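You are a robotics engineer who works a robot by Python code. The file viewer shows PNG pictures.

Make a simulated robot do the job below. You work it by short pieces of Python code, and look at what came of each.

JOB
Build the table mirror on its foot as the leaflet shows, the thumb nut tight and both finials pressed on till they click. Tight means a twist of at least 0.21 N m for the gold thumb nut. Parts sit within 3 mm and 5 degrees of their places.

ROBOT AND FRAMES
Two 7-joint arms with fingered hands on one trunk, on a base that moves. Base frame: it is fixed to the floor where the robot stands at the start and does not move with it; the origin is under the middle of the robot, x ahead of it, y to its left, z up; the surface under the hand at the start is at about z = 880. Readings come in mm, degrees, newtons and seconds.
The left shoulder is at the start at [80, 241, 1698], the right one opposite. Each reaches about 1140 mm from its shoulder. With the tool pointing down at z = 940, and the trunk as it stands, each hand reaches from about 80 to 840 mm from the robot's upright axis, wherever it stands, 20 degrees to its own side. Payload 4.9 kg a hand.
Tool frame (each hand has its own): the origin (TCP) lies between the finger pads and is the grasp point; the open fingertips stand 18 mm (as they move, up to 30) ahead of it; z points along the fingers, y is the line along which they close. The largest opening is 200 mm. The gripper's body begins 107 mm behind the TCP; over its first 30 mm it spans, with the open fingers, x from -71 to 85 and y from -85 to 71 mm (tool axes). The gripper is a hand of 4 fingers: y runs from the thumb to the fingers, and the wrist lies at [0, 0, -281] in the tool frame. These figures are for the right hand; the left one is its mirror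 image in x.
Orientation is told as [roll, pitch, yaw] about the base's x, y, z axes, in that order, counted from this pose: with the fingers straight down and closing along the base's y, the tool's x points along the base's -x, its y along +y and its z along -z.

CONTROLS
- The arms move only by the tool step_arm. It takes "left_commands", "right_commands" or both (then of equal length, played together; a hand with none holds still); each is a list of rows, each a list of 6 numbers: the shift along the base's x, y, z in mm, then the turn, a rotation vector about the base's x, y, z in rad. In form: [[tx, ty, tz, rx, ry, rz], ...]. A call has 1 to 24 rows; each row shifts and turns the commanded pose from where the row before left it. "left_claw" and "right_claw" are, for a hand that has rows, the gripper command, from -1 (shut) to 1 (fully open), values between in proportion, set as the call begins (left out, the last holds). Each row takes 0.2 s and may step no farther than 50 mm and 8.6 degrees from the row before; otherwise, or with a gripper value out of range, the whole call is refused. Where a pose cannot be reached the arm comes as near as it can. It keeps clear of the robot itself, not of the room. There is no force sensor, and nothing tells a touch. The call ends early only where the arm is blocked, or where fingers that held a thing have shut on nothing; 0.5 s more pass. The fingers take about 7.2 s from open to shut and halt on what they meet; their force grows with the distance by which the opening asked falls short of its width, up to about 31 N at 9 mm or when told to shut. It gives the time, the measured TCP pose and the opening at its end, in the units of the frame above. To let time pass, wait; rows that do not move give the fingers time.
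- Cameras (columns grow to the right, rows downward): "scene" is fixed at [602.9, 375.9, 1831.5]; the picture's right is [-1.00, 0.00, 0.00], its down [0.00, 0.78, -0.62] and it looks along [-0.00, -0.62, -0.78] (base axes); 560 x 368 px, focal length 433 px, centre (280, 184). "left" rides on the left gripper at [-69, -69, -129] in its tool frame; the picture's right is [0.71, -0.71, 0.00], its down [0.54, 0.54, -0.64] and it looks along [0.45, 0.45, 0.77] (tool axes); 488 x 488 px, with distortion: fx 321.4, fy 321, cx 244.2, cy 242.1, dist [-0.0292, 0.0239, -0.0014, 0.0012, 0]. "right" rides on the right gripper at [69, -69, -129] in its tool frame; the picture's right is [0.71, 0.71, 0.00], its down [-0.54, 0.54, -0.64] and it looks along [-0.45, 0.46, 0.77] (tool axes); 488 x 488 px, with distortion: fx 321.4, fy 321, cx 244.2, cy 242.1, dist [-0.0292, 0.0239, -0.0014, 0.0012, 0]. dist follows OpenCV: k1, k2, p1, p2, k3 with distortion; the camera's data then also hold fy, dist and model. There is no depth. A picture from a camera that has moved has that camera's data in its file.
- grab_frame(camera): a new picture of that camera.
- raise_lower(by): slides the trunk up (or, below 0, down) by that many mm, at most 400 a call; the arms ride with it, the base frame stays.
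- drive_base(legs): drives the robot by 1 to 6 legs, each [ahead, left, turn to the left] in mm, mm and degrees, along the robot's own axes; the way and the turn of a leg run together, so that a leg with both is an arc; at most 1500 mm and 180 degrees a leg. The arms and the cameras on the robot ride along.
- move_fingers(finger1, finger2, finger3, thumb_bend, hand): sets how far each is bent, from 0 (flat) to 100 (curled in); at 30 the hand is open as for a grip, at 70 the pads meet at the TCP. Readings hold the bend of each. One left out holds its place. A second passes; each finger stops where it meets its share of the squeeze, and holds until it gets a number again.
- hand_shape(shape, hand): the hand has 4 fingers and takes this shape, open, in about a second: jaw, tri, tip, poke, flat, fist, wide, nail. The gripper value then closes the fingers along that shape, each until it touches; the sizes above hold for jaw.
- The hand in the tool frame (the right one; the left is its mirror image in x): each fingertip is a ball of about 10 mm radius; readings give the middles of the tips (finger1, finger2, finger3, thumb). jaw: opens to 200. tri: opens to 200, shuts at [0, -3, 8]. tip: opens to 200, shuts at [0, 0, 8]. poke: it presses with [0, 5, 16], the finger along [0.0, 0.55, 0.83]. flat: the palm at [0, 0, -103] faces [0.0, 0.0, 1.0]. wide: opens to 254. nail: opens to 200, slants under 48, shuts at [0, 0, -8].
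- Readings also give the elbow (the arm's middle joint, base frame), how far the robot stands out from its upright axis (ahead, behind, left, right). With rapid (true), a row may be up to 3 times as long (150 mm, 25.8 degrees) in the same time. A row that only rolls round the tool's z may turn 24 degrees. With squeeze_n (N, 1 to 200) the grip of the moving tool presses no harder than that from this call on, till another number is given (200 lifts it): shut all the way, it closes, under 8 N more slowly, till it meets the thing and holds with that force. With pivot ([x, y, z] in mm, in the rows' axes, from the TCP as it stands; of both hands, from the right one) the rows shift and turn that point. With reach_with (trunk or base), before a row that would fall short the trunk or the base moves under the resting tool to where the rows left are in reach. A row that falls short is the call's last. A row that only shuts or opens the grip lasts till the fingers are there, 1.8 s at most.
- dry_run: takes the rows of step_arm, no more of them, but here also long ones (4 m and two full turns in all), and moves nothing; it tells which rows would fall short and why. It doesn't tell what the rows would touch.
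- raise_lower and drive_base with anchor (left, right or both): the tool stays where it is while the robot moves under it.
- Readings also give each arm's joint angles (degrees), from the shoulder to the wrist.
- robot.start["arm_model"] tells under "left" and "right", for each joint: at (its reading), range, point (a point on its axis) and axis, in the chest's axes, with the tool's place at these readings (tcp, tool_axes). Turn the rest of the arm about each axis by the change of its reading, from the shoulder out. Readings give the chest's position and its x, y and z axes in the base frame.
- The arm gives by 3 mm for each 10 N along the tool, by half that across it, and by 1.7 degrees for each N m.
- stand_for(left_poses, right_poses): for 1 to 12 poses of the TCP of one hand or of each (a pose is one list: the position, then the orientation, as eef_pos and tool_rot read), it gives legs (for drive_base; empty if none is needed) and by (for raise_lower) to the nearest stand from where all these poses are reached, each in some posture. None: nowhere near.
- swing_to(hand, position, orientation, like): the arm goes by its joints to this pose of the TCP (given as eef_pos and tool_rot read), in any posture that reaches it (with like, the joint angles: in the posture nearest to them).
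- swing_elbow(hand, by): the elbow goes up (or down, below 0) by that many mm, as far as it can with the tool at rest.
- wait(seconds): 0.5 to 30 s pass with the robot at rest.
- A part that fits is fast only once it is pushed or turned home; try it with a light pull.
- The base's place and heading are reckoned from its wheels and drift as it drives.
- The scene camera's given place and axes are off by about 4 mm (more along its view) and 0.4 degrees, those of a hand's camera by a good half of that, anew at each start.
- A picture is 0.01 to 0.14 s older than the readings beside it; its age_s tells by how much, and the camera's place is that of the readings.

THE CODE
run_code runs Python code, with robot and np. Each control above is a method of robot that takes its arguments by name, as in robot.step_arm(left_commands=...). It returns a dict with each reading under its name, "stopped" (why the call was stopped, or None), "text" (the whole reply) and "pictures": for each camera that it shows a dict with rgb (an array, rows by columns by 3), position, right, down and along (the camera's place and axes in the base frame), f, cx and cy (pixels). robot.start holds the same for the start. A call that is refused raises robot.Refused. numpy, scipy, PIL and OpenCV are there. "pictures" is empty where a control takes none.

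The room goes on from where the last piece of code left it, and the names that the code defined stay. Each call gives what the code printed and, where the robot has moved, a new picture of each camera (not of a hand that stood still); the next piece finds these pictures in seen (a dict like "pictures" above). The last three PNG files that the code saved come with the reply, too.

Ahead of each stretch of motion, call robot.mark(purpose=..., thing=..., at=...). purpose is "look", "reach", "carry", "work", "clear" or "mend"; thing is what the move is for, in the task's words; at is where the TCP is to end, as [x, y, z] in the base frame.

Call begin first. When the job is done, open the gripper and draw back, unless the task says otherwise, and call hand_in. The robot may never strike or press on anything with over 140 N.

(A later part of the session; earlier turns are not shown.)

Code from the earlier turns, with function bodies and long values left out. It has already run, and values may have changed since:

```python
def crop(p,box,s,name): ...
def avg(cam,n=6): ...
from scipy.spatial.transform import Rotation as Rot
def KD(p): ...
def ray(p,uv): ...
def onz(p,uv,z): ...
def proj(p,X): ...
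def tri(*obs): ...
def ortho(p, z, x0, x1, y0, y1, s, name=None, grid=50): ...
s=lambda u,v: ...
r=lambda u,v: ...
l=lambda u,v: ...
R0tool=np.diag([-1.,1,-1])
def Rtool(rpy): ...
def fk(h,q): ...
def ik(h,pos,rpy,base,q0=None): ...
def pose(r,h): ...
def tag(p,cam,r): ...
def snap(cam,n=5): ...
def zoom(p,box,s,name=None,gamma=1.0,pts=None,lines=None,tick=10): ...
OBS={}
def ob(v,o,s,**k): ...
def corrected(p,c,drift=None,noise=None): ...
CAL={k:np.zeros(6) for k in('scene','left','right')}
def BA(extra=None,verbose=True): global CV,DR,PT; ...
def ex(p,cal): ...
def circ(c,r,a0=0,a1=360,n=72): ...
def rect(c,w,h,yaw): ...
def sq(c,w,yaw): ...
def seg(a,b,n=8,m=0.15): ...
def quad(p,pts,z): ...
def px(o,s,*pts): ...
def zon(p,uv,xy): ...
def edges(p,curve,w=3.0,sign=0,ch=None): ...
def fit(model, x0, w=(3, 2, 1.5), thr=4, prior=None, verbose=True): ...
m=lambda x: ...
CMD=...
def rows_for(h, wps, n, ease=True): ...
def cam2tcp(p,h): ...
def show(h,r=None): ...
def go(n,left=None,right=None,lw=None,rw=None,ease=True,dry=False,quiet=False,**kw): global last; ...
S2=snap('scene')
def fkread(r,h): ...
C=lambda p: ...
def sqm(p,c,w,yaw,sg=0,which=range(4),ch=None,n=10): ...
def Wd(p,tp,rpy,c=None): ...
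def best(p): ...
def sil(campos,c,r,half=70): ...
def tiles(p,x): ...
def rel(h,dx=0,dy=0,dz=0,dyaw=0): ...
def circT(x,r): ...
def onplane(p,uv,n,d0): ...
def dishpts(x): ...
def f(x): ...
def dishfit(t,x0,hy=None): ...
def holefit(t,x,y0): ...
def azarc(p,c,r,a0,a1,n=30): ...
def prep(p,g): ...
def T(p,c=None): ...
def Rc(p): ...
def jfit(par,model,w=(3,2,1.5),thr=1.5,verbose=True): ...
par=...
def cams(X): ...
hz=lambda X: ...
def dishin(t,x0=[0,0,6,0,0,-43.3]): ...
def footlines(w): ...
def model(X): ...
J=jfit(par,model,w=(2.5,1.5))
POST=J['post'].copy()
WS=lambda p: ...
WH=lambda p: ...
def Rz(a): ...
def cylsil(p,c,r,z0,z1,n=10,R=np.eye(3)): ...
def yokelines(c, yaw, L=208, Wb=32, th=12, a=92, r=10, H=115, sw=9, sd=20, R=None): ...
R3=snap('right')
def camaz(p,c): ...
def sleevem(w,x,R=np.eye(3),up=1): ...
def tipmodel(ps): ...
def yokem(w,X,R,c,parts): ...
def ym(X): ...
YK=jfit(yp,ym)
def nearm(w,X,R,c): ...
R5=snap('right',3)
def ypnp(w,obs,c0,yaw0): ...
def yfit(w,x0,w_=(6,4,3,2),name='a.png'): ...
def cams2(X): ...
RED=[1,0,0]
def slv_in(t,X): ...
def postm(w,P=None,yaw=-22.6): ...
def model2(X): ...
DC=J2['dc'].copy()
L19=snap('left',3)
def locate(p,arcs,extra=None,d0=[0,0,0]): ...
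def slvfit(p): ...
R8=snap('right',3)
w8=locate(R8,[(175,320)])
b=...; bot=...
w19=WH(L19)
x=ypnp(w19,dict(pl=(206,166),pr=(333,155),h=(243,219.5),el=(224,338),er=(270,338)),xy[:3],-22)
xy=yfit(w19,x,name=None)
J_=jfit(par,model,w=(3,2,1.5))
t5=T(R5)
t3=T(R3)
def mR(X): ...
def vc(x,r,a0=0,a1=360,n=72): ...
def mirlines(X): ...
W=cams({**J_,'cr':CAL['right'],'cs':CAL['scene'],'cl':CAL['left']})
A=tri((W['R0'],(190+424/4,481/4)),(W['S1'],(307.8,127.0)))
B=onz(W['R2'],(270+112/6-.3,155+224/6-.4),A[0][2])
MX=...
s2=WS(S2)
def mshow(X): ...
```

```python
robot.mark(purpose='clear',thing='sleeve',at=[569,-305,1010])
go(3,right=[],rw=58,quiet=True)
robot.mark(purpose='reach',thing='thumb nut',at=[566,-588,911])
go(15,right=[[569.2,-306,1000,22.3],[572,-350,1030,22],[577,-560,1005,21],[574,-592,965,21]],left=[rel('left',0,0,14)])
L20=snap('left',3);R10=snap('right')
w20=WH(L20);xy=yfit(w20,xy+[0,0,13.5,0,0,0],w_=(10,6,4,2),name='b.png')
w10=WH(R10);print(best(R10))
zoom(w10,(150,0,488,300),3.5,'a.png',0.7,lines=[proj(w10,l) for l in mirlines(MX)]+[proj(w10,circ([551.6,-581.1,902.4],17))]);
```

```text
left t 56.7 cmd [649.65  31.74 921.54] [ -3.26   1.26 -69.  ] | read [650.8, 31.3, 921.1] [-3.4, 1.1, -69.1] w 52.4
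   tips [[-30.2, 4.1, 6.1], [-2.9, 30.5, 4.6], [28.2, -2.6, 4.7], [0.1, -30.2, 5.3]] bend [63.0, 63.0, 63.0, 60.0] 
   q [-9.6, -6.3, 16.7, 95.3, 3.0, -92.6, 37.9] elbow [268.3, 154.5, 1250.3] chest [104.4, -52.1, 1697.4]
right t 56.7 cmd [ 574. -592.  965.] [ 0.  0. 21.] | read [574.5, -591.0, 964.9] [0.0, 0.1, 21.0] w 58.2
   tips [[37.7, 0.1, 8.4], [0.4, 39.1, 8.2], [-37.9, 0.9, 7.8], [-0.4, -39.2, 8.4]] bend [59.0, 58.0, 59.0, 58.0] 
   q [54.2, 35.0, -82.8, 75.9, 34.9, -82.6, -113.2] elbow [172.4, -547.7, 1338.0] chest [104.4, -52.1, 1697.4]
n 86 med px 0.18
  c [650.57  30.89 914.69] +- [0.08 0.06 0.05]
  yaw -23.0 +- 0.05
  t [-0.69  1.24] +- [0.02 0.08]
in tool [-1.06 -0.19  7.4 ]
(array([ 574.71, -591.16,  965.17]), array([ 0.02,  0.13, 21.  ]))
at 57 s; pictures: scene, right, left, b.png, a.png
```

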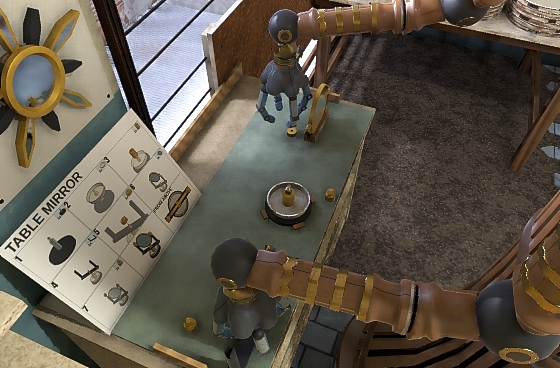

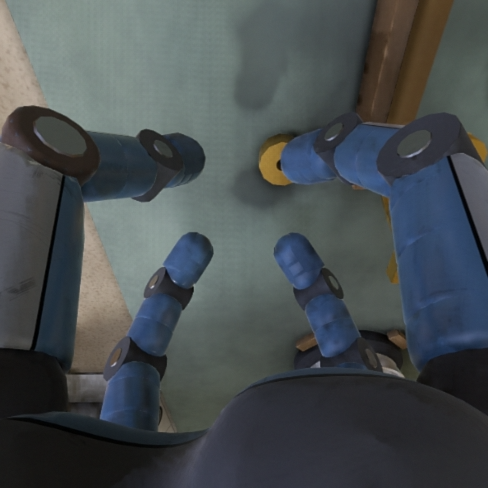

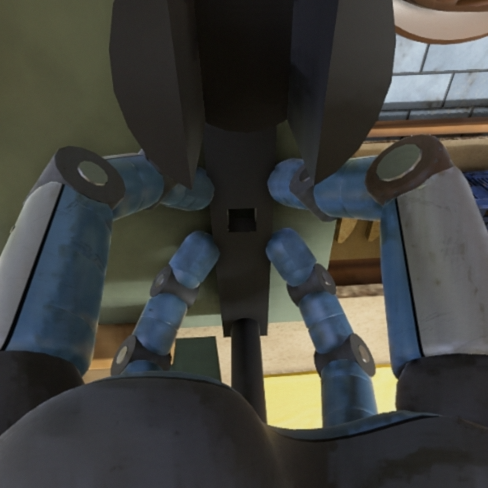

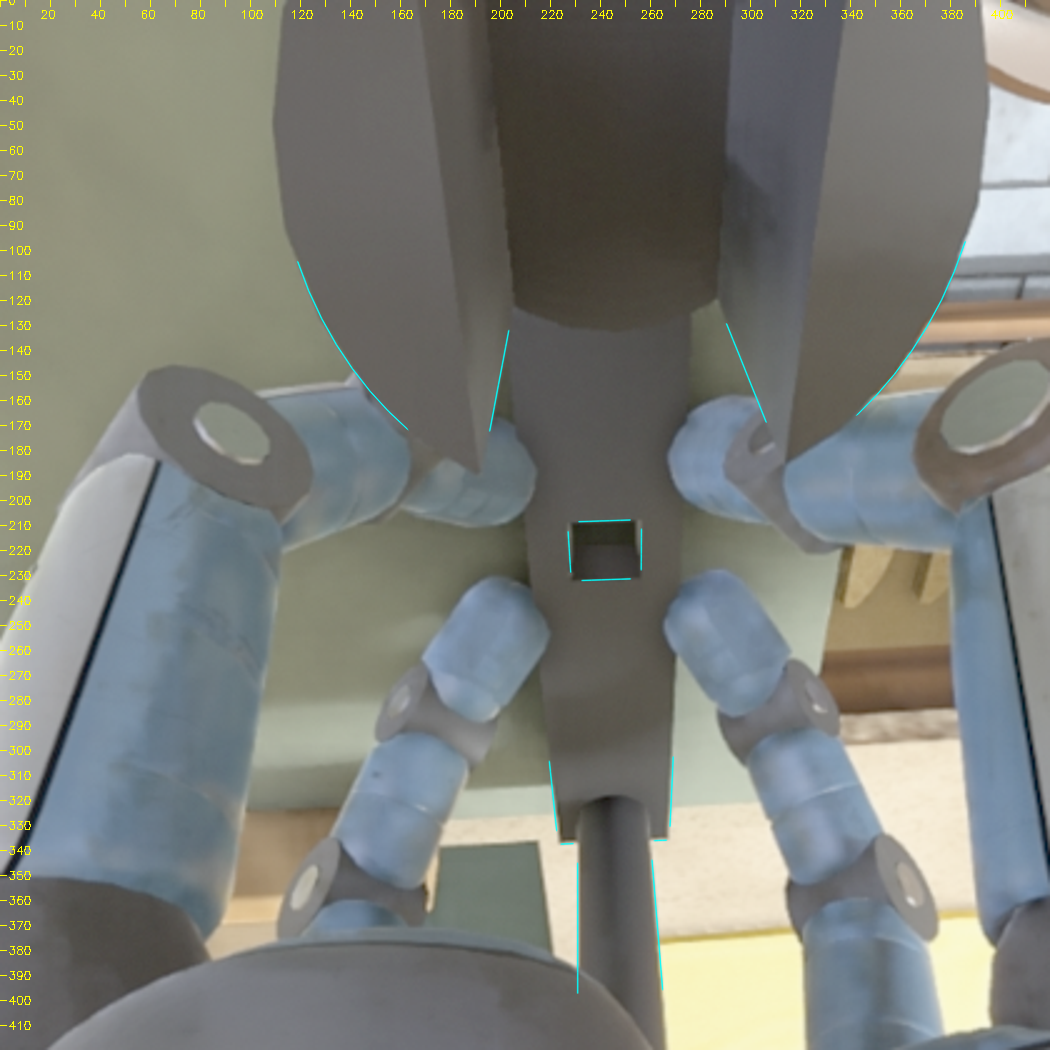

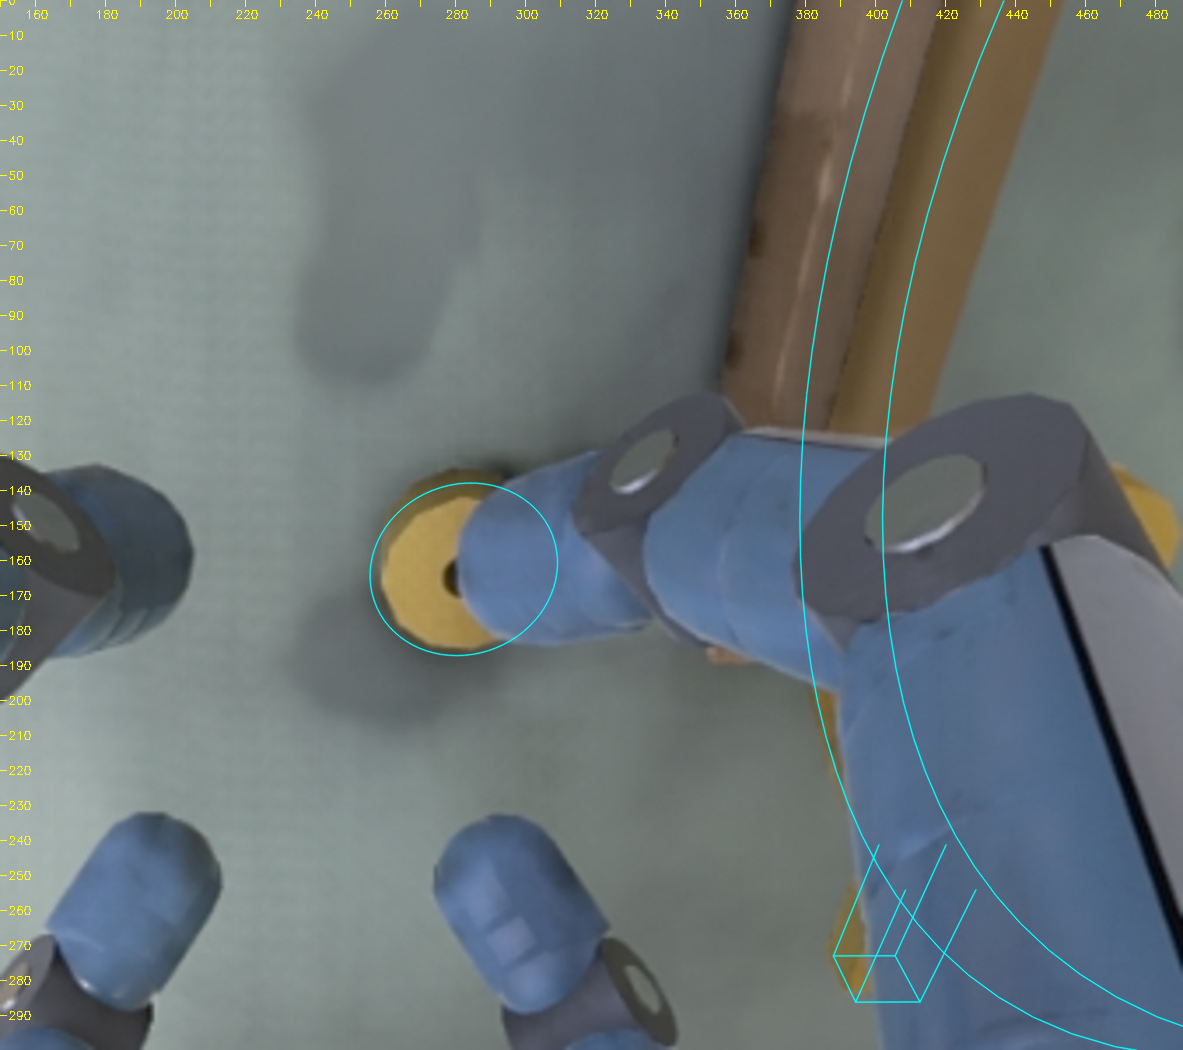

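```python
def yR(x): return Rz(x[3])@Rot.from_rotvec(np.radians([x[4],x[5],0])).as_matrix()
def aim(h,w,Rn,pn,Rg,pg):
    # new command that takes the held thing from (Rn,pn) to (Rg,pg); w is the view in which it was measured
    D=Rg@Rn.T;tp=np.array(pg)+D@(w['tp']-pn)
    e=Rot.from_matrix(D@Rtool(CMD[h][1])@R0tool.T).as_euler('xyz',degrees=True);e[2]=CMD[h][1][2]+(e[2]-CMD[h][1][2]+180)%360-180
    return np.r_[CMD[h][0]+tp-w['tp'],e]
def carry_guess(w_old,x,w_new):
    D=w_new['tR']@w_old['tR'].T;R=D@yR(x);yaw=np.degrees(np.arctan2(R[1,0],R[0,0]))
    return np.r_[w_new['tp']+D@(x[:3]-w_old['tp']),yaw,np.degrees(Rot.from_matrix(Rz(-yaw)@R).as_rotvec())[:2]]
robot.mark(purpose='carry',thing='yoke',at=[568.5,-303,973])
go(6,left=[aim('left',w20,yR(xy),xy[:3],Rz(-22.5),[622,-85,950])])
L21=snap('left',2);w21=WH(L21);x21=yfit(w21,carry_guess(w20,xy,w21),w_=(14,10,6,4,2),name='b.png')
it=w21['tR'].T@(x21[:3]-w21['tp'])
if it[2]<8.2 and np.abs(x21[4:]).max()<1.2:
    g=aim('left',w21,yR(x21),x21[:3],Rz(-22.5),[*POST,1003])
    go(11,left=[g+[34,140,0,0,0,0],g])
    L22=snap('left',3);w22=WH(L22);x22=yfit(w22,carry_guess(w21,x21,w22),w_=(14,10,6,4,2),name='b.png')
```

```text
left t 58.4 cmd [620.89 -84.17 956.86] [ -1.89   0.89 -68.47] | read [622.4, -84.0, 956.5] [-1.7, 0.7, -68.5] w 52.2
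   tips [[-30.2, 4.1, 6.1], [-1.4, 30.6, 5.0], [28.2, -2.6, 4.7], [-0.3, -31.0, 5.6]] bend [63.0, 62.0, 63.0, 60.0] 
   q [-15.5, -4.8, 7.3, 99.1, 1.7, -95.8, 54.0] elbow [278.6, 142.2, 1249.5] chest [105.0, -53.2, 1698.3]
n 85 med px 0.18
  c [622.2  -84.65 949.27] +- [0.08 0.06 0.05]
  yaw -22.57 +- 0.05
  t [-0.21 -0.11] +- [0.02 0.09]
in tool [-1.   -0.15  7.52]
left t 61.2 cmd [ 567.35 -303.22 1010.6 ] [ -1.83   1.12 -68.4 ] | read [567.0, -303.3, 1008.0] [-1.7, 1.1, -68.3] w 52.2
   tips [[-30.2, 4.1, 6.1], [-1.4, 30.6, 5.0], [29.4, -3.1, 5.9], [-0.3, -31.0, 5.6]] bend [63.0, 62.0, 63.0, 60.0] 
   q [-30.9, 10.2, -0.6, 89.1, 1.6, -100.6, 77.4] elbow [341.8, 38.9, 1265.2] chest [105.0, -52.9, 1697.6]
n 76 med px 0.21
  c [ 566.91 -303.72 1000.63] +- [0.11 0.11 0.09]
  yaw -22.27 +- 0.06
  t [ 0.22 -0.4 ] +- [0.03 0.11]
in tool [-0.97  0.25  7.92]
at 61 s; pictures: scene, left, b.png
```

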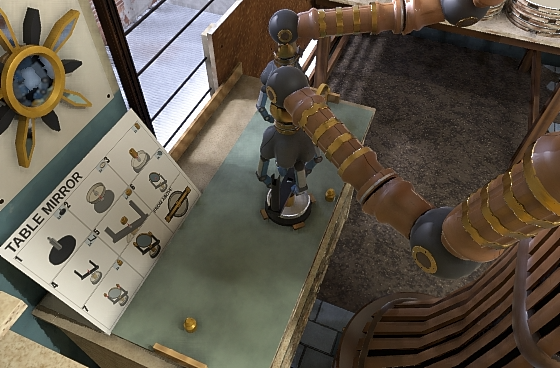

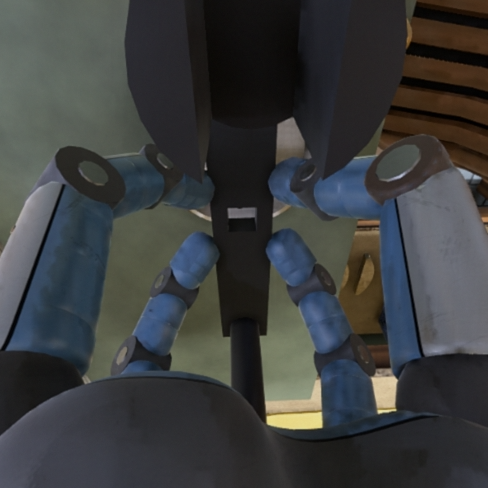

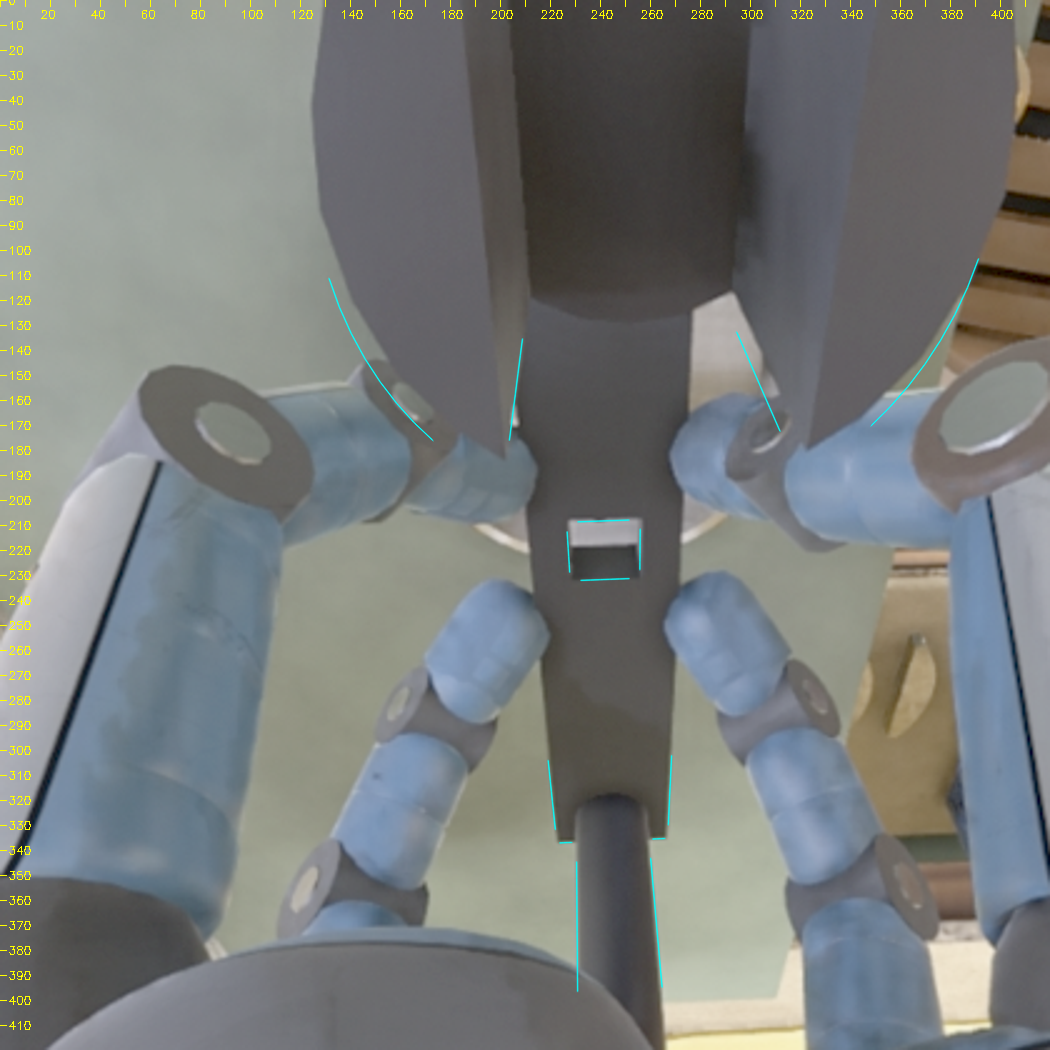

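```python
w22=locate(L22,[(20,36),(98,114)])
x=ypnp(w22,dict(pl=(201,184),pr=(322,179),sl=(211.5,119),sr=(293.5,117),h=(241.6,219.8),el=(222.5,337),er=(267.5,335.5)),x22[:3],-22);x22=yfit(w22,x,w_=(4,3,2),name=None)
d=np.r_[POST,978.8]-x22[:3];print(d)
if np.linalg.norm(d[:2])<3.5:
    go(4,left=[rel('left',d[0],d[1],-3),rel('left',*d)])
    L23=snap('left');w23=WH(L23);x23=yfit(w23,carry_guess(w22,x22,w23),w_=(8,6,4,2),name='b.png')
    zoom(w23,(180,180,310,270),9,'a.png',0.6,lines=[proj(w23,k) for k in(circ(DC,56.18),circ([*POST,J['zst']],J['rst']))])
```

```text
n 9 med px 0.1
  d [ 0.55 -0.53 -0.36] +- [0.37 0.71 0.94]
  r [ 0. -0.  0.] +- [0.06 0.06 0.06]
pnp [ 567.19 -304.64 1000.24  -22.32    0.44   -0.38] [ 0.4  0.   0.   0.3 -0.1 -0.2 -0.6 -0.3  0.3 -0.1  0.3  0.3 -0.4 -0.1]
n 86 med px 0.22
  c [ 566.95 -304.49 1000.42] +- [0.11 0.07 0.06]
  yaw -22.49 +- 0.06
  t [ 0.45 -0.14] +- [0.03 0.11]
in tool [-1.   -0.32  7.78]
[  1.71   0.82 -21.62]
left t 62.5 cmd [ 569.06 -302.4   988.98] [ -1.83   1.12 -68.4 ] | read [568.5, -303.3, 988.3] [-1.8, 1.1, -68.3] w 52.7
   tips [[-30.2, 4.1, 6.1], [-2.5, 30.5, 5.4], [29.0, -3.0, 5.1], [-0.3, -31.0, 5.6]] bend [63.0, 62.0, 63.0, 60.0] 
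   q [-30.7, 10.1, -0.6, 86.2, 1.6, -97.7, 77.1] elbow [338.9, 41.1, 1266.9] chest [104.9, -53.0, 1697.6]
n 60 med px 0.15
  c [ 568.25 -303.98  980.71] +- [0.11 0.12 0.12]
  yaw -22.7 +- 0.06
  t [0.26 0.22] +- [0.03 0.1 ]
in tool [-1.11 -0.32  7.53]
at 63 s; pictures: scene, left, b.png, a.png
```

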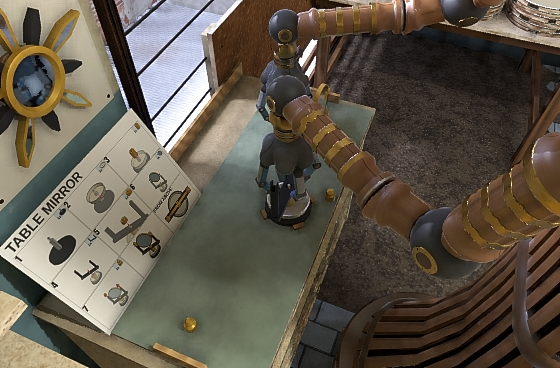

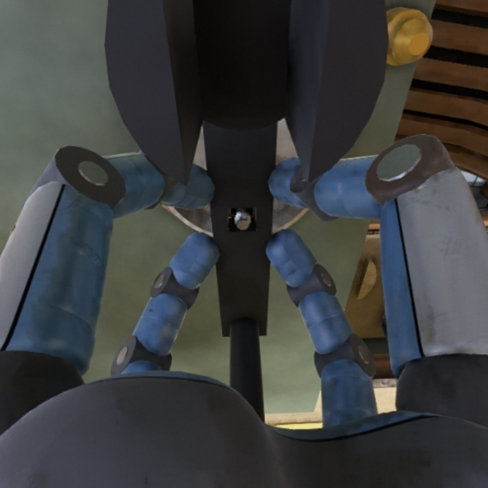

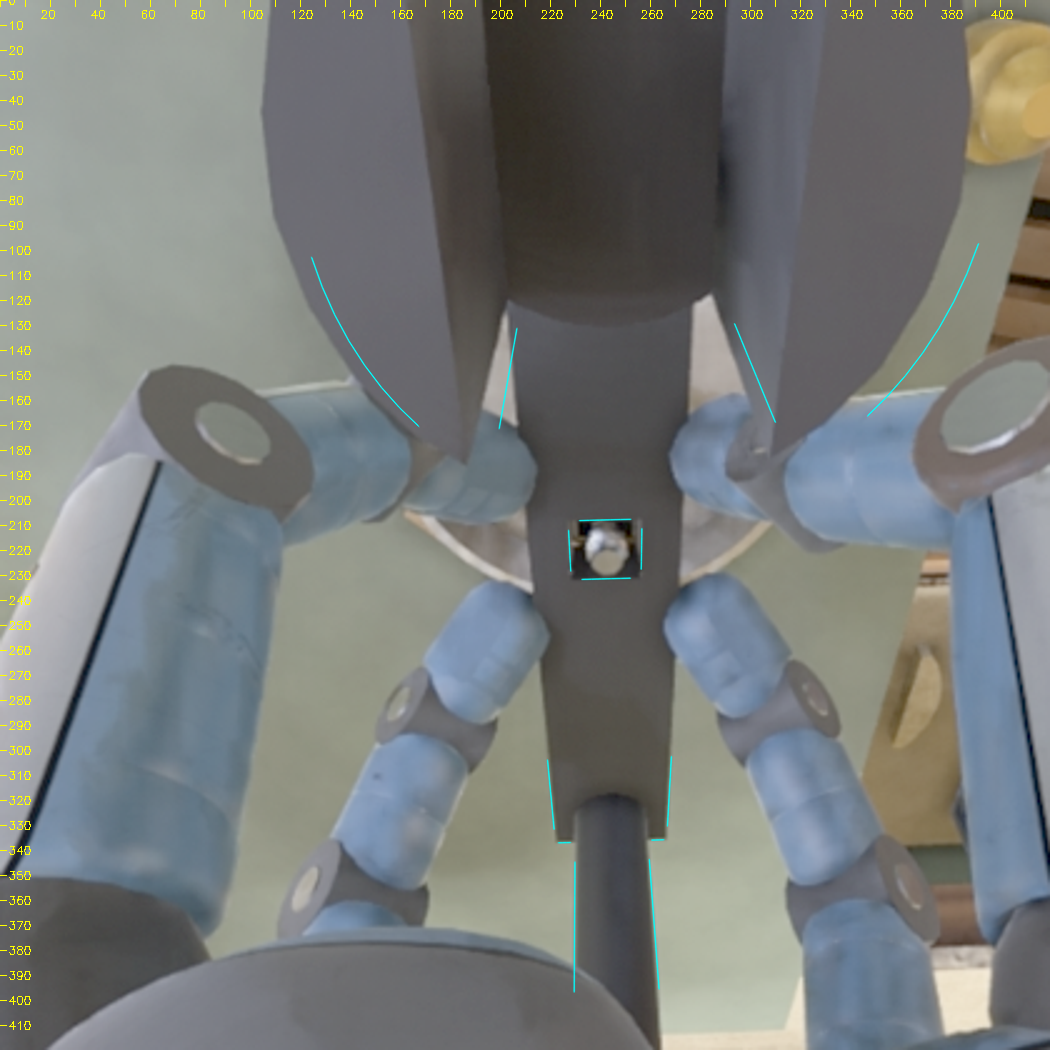

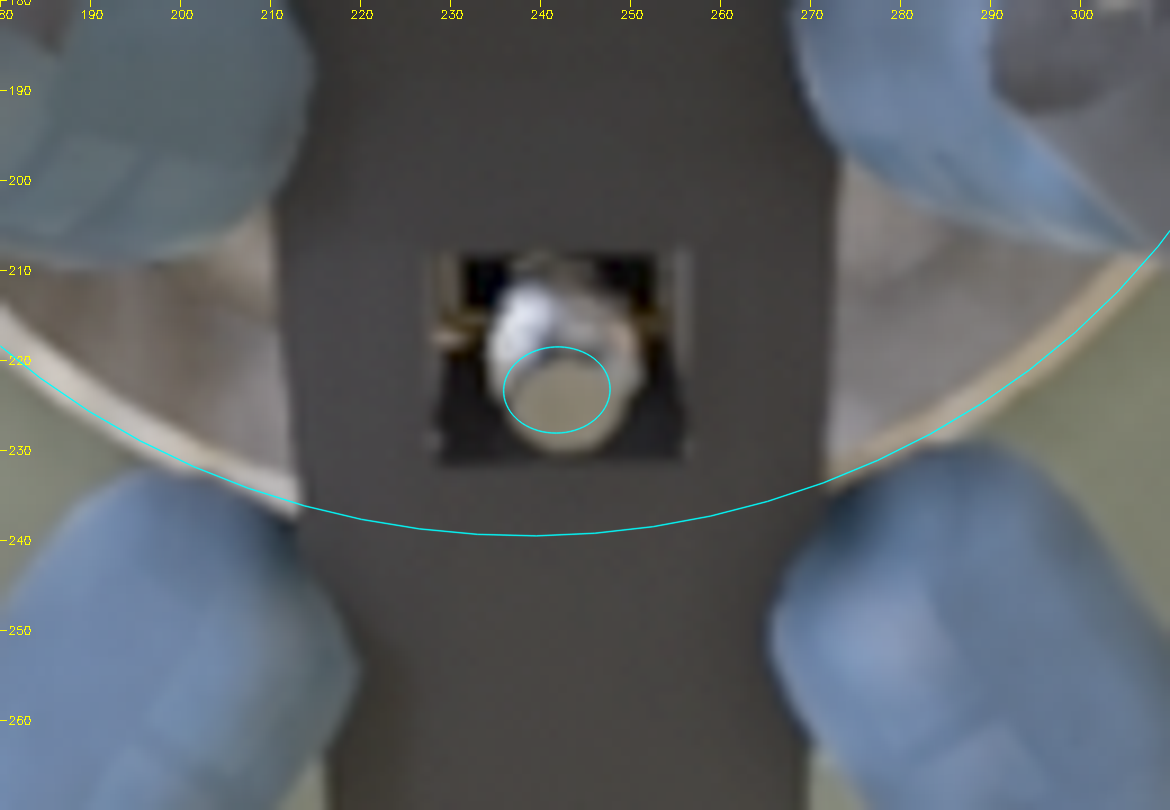

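```python
def locate(p,arcs,stud=None,extra=None,d0=[0,0,0]):
    b=best(p)
    def m(X):
        w=Wd(p,b[0]+X['d'],b[1]+X['r'])
        return [(w,circ(DC,56.18,a,c,int((c-a)/3)),1) for a,c in arcs]+(extra(w) if extra else []),([] if stud is None else (proj(w,[*POST,J['zst']])[0]-stud)/0.25)
    X=jfit(dict(d=([0,0,0],.8,d0),r=([0,0,0],.06)),m,w=(4,3,2,1.5));return Wd(p,b[0]+X['d'],b[1]+X['r'])
w23=locate(L23,[(5,38),(100,122)],stud=(242.6,225.0))
x=ypnp(w23,dict(pl=(186,185),pr=(309,182),sl=(203,120),sr=(284.5,118),h=(241.9,219.6),el=(222.5,337),er=(266.5,335.5)),x23[:3],-22);x23=yfit(w23,x,w_=(3,2,1.5),name=None)
b=x23[:3]+yR(x23)@[0,0,-12];d=POST-b[:2];print('bottom',b,d)
if np.linalg.norm(d)<1.5:
    go(5,left=[rel('left',d[0],d[1],-1.5),rel('left',d[0],d[1],-8)])
    L24=snap('left',3);w24=locate(L24,[(0,30),(108,126)]);print(w24['tp'],w23['tp'])
    zoom(w24,(180,180,310,270),9,'a.png',0.6,lines=[proj(w24,k) for k in(circ(DC,56.18),circ([*POST,J['zst']],J['rst']))])
```

```text
n 18 med px 0.11
  d [ 0.08 -0.64 -0.62] +- [0.19 0.41 0.52]
  r [-0.    0.01 -0.  ] +- [0.05 0.05 0.06]
pnp [ 568.45 -304.8   979.83  -22.56    0.35    0.45] [ 0.4  0.2 -0.2  0.2 -0.  -0.4 -0.2 -0.3 -0.   0.  -0.2 -0.1  0.2  0.2]
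n 84 med px 0.15
  c [ 568.47 -304.58  979.88] +- [0.09 0.06 0.05]
  yaw -22.56 +- 0.05
  t [0.37 0.48] +- [0.02 0.09]
in tool [-1.13 -0.17  7.73]
bottom [ 568.4  -304.47  967.88] [0.26 0.8 ]
left t 64.0 cmd [ 569.31 -301.59  980.98] [ -1.83   1.12 -68.4 ] | read [569.2, -301.1, 980.2] [-1.8, 1.1, -68.3] w 52.0
   tips [[-30.1, 3.8, 5.5], [-2.6, 29.8, 4.4], [28.2, -3.1, 5.0], [-0.3, -31.0, 5.6]] bend [63.0, 62.0, 63.0, 60.0] 
   q [-30.6, 10.1, -0.5, 85.4, 1.7, -96.7, 77.0] elbow [338.9, 41.1, 1266.9] chest [104.8, -53.3, 1697.6]
n 15 med px 0.1
  d [ 0.09 -0.66 -0.67] +- [0.25 0.51 0.54]
  r [-0.   -0.01  0.  ] +- [0.06 0.06 0.06]
[ 569.35 -302.18  980.16] [ 568.49 -303.52  987.62]
at 64 s; pictures: scene, left, a.png
```

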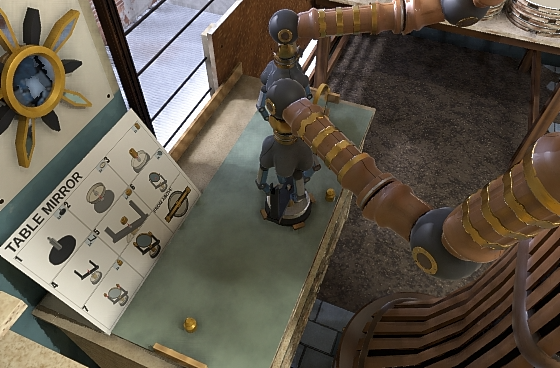

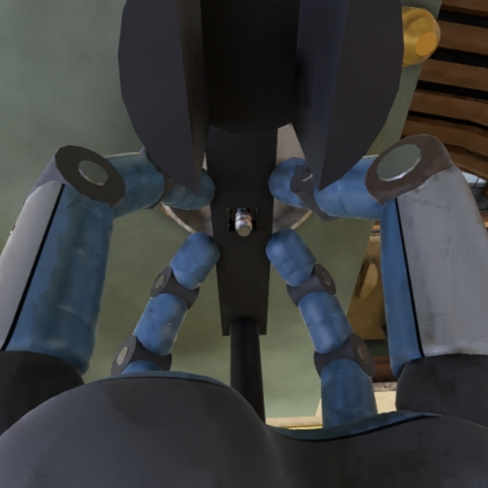

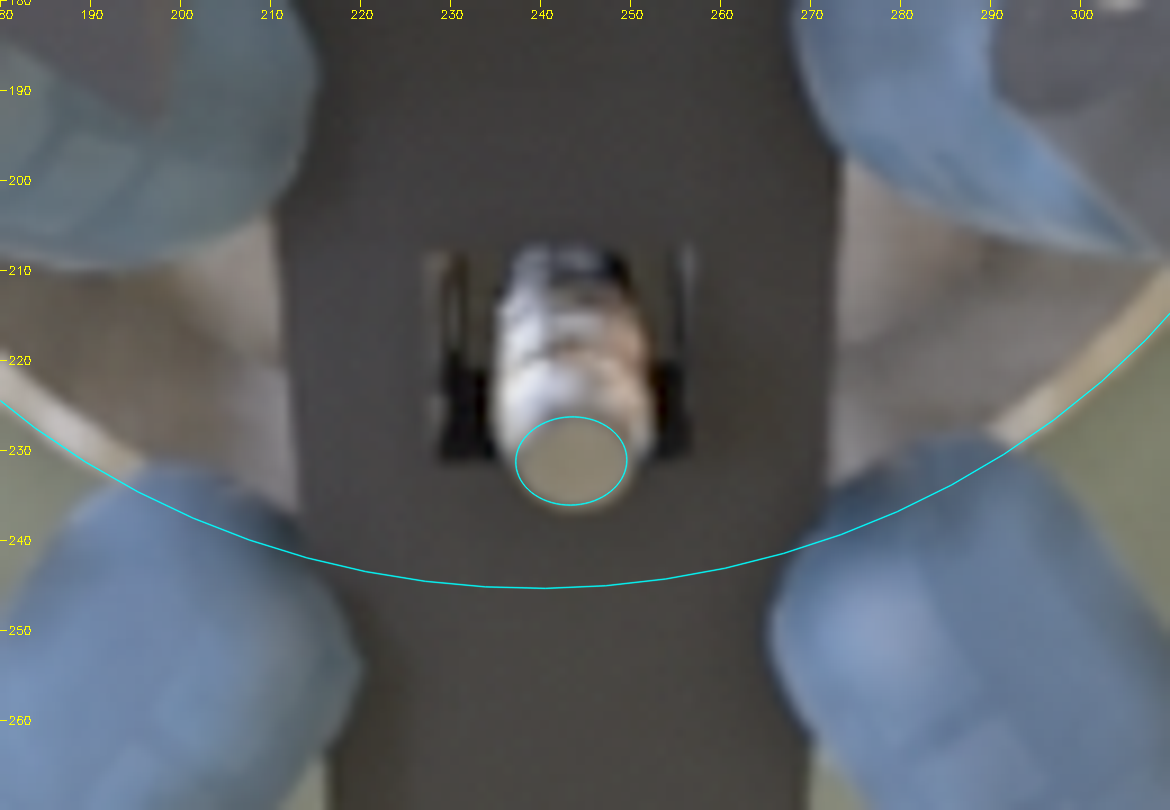

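```python
go(3,left=[rel('left',-0.3,-0.3,-8)])
L25=snap('left',3);w25=locate(L25,[(-5,22),(114,130)])
def ysearch(w,x0):
    # coarse search on the two prong tips, then edge fit
    bst=None
    for a in np.arange(-1,1.01,.25):
        for b_ in np.arange(-1.8,1.81,.2):
            x=x0+[0,0,0,0,a,b_];sc=sum(np.minimum(edges(m[0],m[1],3)[2],6).sum() for m in nearm(w,YK,yR(x),x[:3]))
            if bst is None or sc>bst[0]: bst=(sc,x)
    return bst[1]
x25=yfit(w25,ysearch(w25,carry_guess(w23,x23,w25)),w_=(5,3,2),name='b.png')
zoom(w25,(180,180,310,270),9,'a.png',0.6,lines=[proj(w25,k) for k in(circ(DC,56.18),circ([*POST,J['zst']],J['rst']))]);
```

```text
left t 65.1 cmd [ 569.01 -301.89  972.98] [ -1.83   1.12 -68.4 ] | read [571.0, -302.5, 973.7] [-1.8, 1.0, -68.4] w 53.3
   tips [[-29.8, 2.1, 5.4], [-2.6, 29.8, 4.4], [28.2, -3.1, 5.0], [-0.3, -31.0, 5.6]] bend [63.0, 62.0, 63.0, 60.0] 
   q [-30.6, 10.2, -0.6, 84.3, 1.6, -95.7, 77.1] elbow [338.9, 41.1, 1266.9] chest [104.5, -52.9, 1697.7]
n 14 med px 0.05
  d [-0.4  -0.58 -0.64] +- [0.25 0.51 0.5 ]
  r [-0.01 -0.   -0.  ] +- [0.06 0.06 0.06]
n 85 med px 0.19
  c [ 569.04 -303.47  966.07] +- [0.09 0.07 0.06]
  yaw -22.67 +- 0.05
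  t [ 0.1 -0.2] +- [0.03 0.09]
in tool [-1.17 -0.24  7.2 ]
at 65 s; pictures: scene, left, b.png, a.png
```

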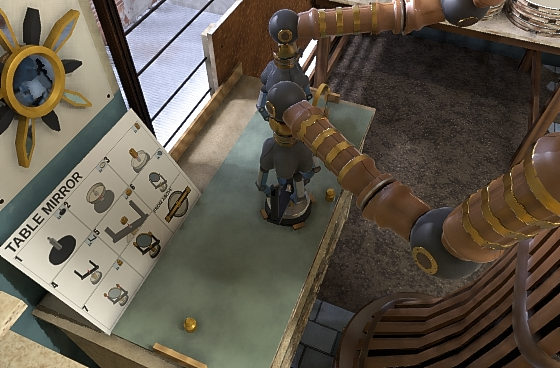

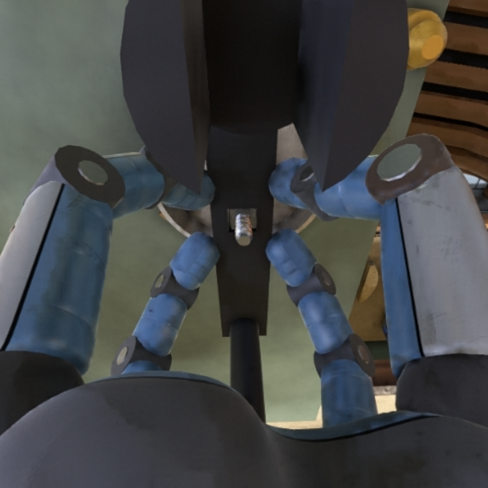

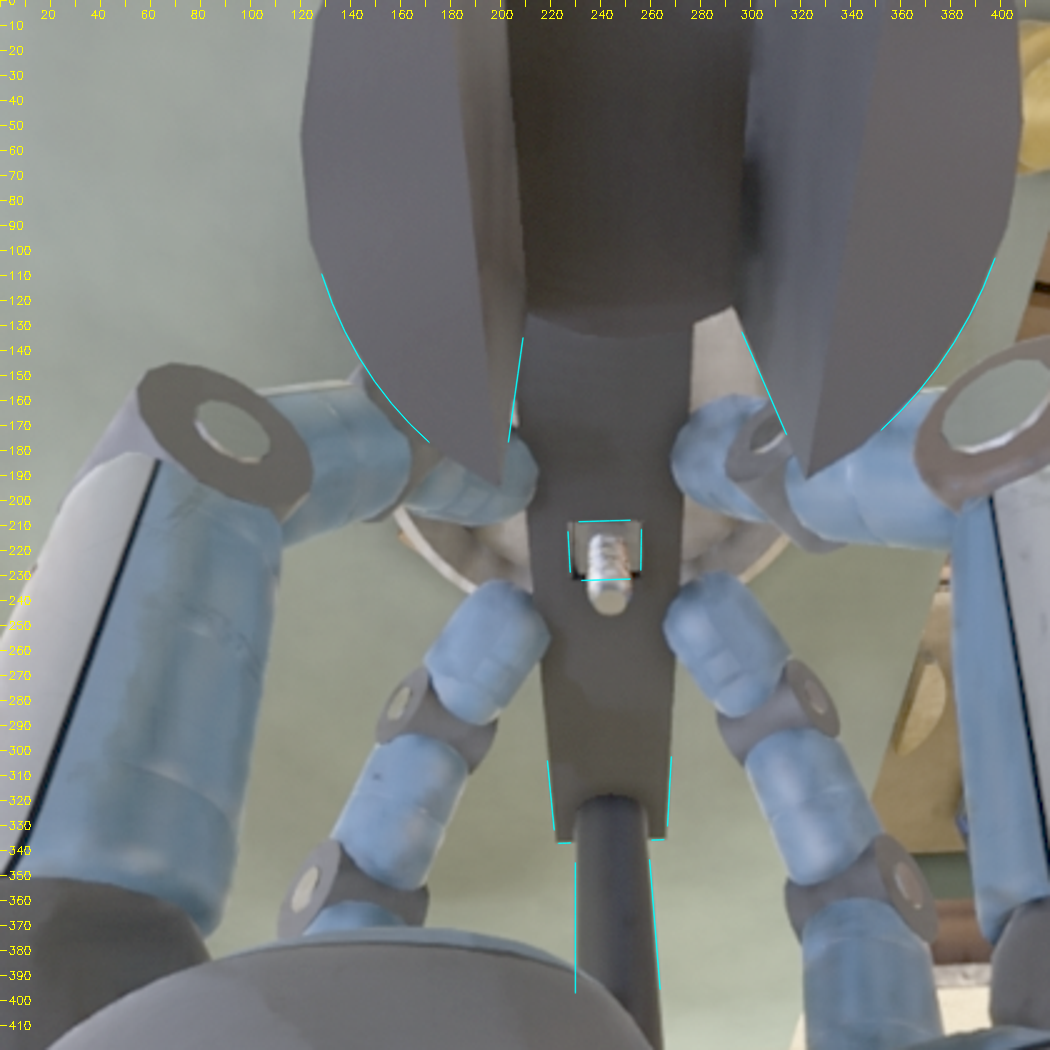

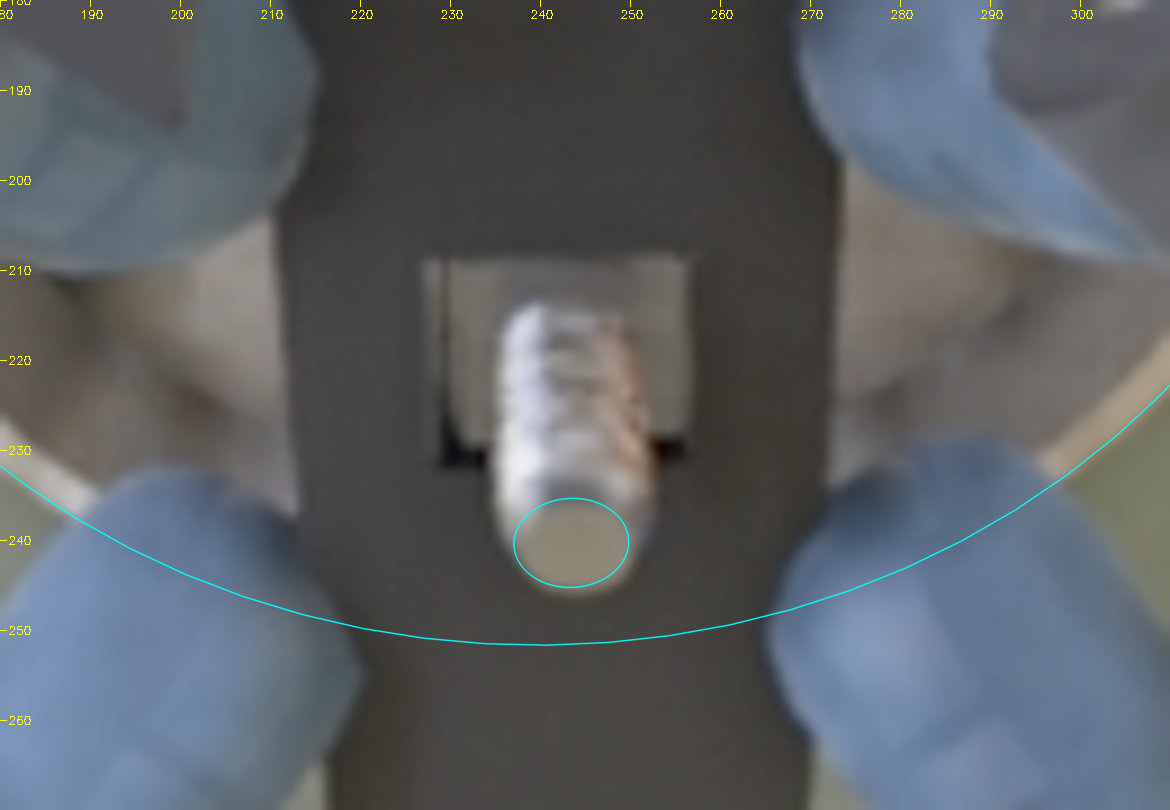

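```python
YOKE=np.array([*POST,966.0,-22.6,0,0])
xn=fit(lambda x:[(w10,circ([x[0],x[1],902.4],x[2],-30,85,24),1,RED)],[551.2,-580.9,15.2],thr=1.5,prior=[1,1,.1]);print(onz(w10,(282.2,165),902.4))
NV=np.array([np.cos(np.radians(-24)),np.sin(np.radians(-24)),0]);TV=np.array([-NV[1],NV[0],0])
d=np.r_[xn[:2],911.3]+18*NV-w10['tp'];print(d)
robot.mark(purpose='clear',thing='yoke',at=[569,-302,1110])
go(2,left=[rel('left',0,0,2)],lw=62,quiet=True)
lp=[[569,-302,1080,-1.8,1.1,-68.4],[600,-270,1125,0,0,-72],[740,-50,1080,0,0,-140],[788,24,975,0,0,-158]]
rp=[rel('right',d[0]*.6,d[1]*.6,-30),rel('right',*d)]
go(20,left=lp,right=rp,dry=True)
robot.mark(purpose='reach',thing='thumb nut',at=[567.6,-588.2,911])
go(20,left=lp,right=rp)
L26=snap('left',3);R11=snap('right');S7=snap('scene');w11=WH(R11);print(best(R11))
def nutfit(w,x0,arc=(-130,110)):
    def m(x):
        a=camaz(w,x[:3]);return [(w,circ(x[:3],15.1,a+arc[0],a+arc[1],36),1,RED),(w,circ(x[:3],x[3],0,345,24),-1,RED)]
    return fit(m,[*x0[:3],3.7],w=(5,3,2,1.5),thr=1.5)
xn=nutfit(w11,[*xn[:2],902.4],(-150,30))
zoom(w11,(150,110,400,310),5,'a.png',0.7,lines=[proj(w11,circ(xn[:3],15.1)),proj(w11,circ(xn[:3],xn[3]))]);
```

```text
fit [ 551.14 -580.87   15.23] n 27 med 0.17 sd [0.14 0.12 0.1 ]
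[ 551.97 -580.47  902.4 ]
[ -7.12   2.97 -53.87]
every row is in reach
left fingertips at the last pose, as now bent (base frame): [[757.0, 9.0, 968.0], [799.0, -8.0, 969.0], [818.0, 40.0, 968.0], [775.0, 58.0, 968.0]]
right fingertips at the last pose, as now bent (base frame): [[531.0, -601.0, 905.0], [553.0, -551.0, 905.0], [602.0, -574.0, 905.0], [581.0, -624.0, 905.0]]
Traceback (most recent call last):
  File "code49", line 12, in <module>
    go(20,left=lp,right=rp)
    ~~^^^^^^^^^^^^^^^^^^^^^
  File "code11", line 33, in go
    last=robot.step_arm(**a,**kw)
Refused: row 10 steps farther than a row can; nothing moved
at 66 s; pictures: scene, left
```

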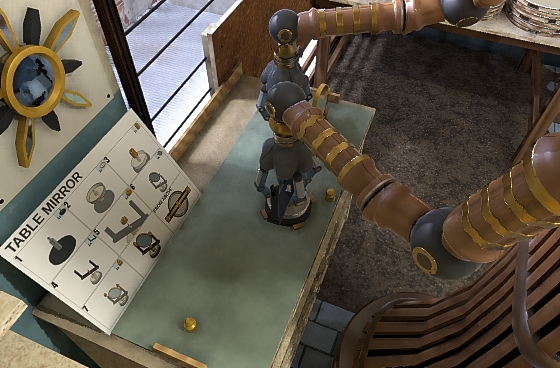

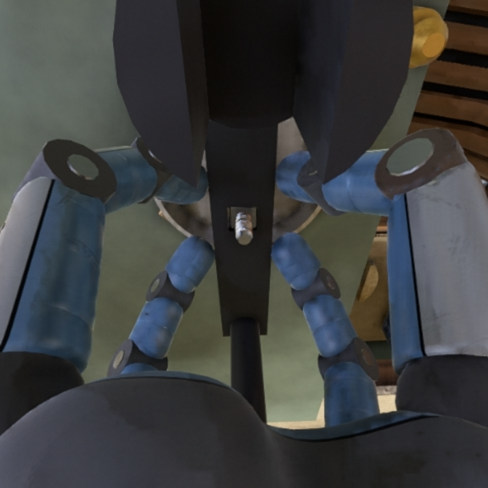

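```python
def nmin(h,wps,ease=True):
    for n in range(1,60):
        r=np.array(rows_for(h,wps,n,ease)[0])
        if np.linalg.norm(r[:,:3],axis=1).max()<49 and np.degrees(np.linalg.norm(r[:,3:],axis=1)).max()<8.4: return n
def nutfit(w,x0,arc=(-130,110)):
    def m(x):
        a=camaz(w,x[:3]);return [(w,circ(x[:3],15.1,a+arc[0],a+arc[1],36),1,RED),(w,circ(x[:3],x[3],0,345,24),-1,RED)]
    return fit(m,[*x0[:3],3.7],w=(5,3,2,1.5),thr=1.5)
lp=[[569,-302,1080,-1.8,1.1,-68.4],[600,-270,1125,0,0,-76],[740,-50,1080,0,0,-131],[788,24,975,0,0,-158]]
print(nmin('left',lp))
go(22,left=lp,right=rp)
L26=snap('left',3);R11=snap('right');S7=snap('scene');w11=WH(R11);print(best(R11))
xn=nutfit(w11,[*xn[:2],902.4],(-30,150))
zoom(w11,(150,110,400,310),5,'a.png',0.7,lines=[proj(w11,circ(xn[:3],15.1)),proj(w11,circ(xn[:3],xn[3]))]);
```

```text
19
left t 71.2 cmd [788.  24. 975.] [   0.    0. -158.] | read [786.2, 24.7, 975.7] [-0.1, -0.4, -158.3] w 62.1
   tips [[-40.9, -0.4, 8.0], [-0.2, 39.7, 8.7], [40.2, -0.4, 7.6], [-0.5, -39.9, 7.7]] bend [58.0, 58.0, 58.0, 57.0] 
   q [5.4, 9.0, 7.4, 86.3, -1.0, -95.3, -57.0] elbow [376.5, 107.9, 1261.7] chest [105.2, -52.0, 1698.8]
right t 71.2 cmd [ 566.88 -589.03  911.13] [ 0.  0. 21.] | read [566.8, -587.9, 912.8] [0.0, 0.1, 21.0] w 58.2
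   tips [[37.7, 0.1, 8.4], [0.4, 39.1, 8.2], [-37.9, 0.9, 7.8], [-0.4, -39.2, 8.4]] bend [59.0, 58.0, 59.0, 58.0] 
   q [52.4, 33.2, -82.8, 69.0, 33.9, -76.3, -114.9] elbow [172.0, -533.1, 1326.0] chest [105.2, -52.0, 1698.8]
(array([ 567.54, -587.44,  912.72]), array([ 0.04,  0.12, 21.01]))
fit [ 552.17 -578.12  900.18    4.44] n 60 med 0.16 sd [0.07 0.35 0.49 0.04]
at 71 s; pictures: scene, right, left, a.png
```

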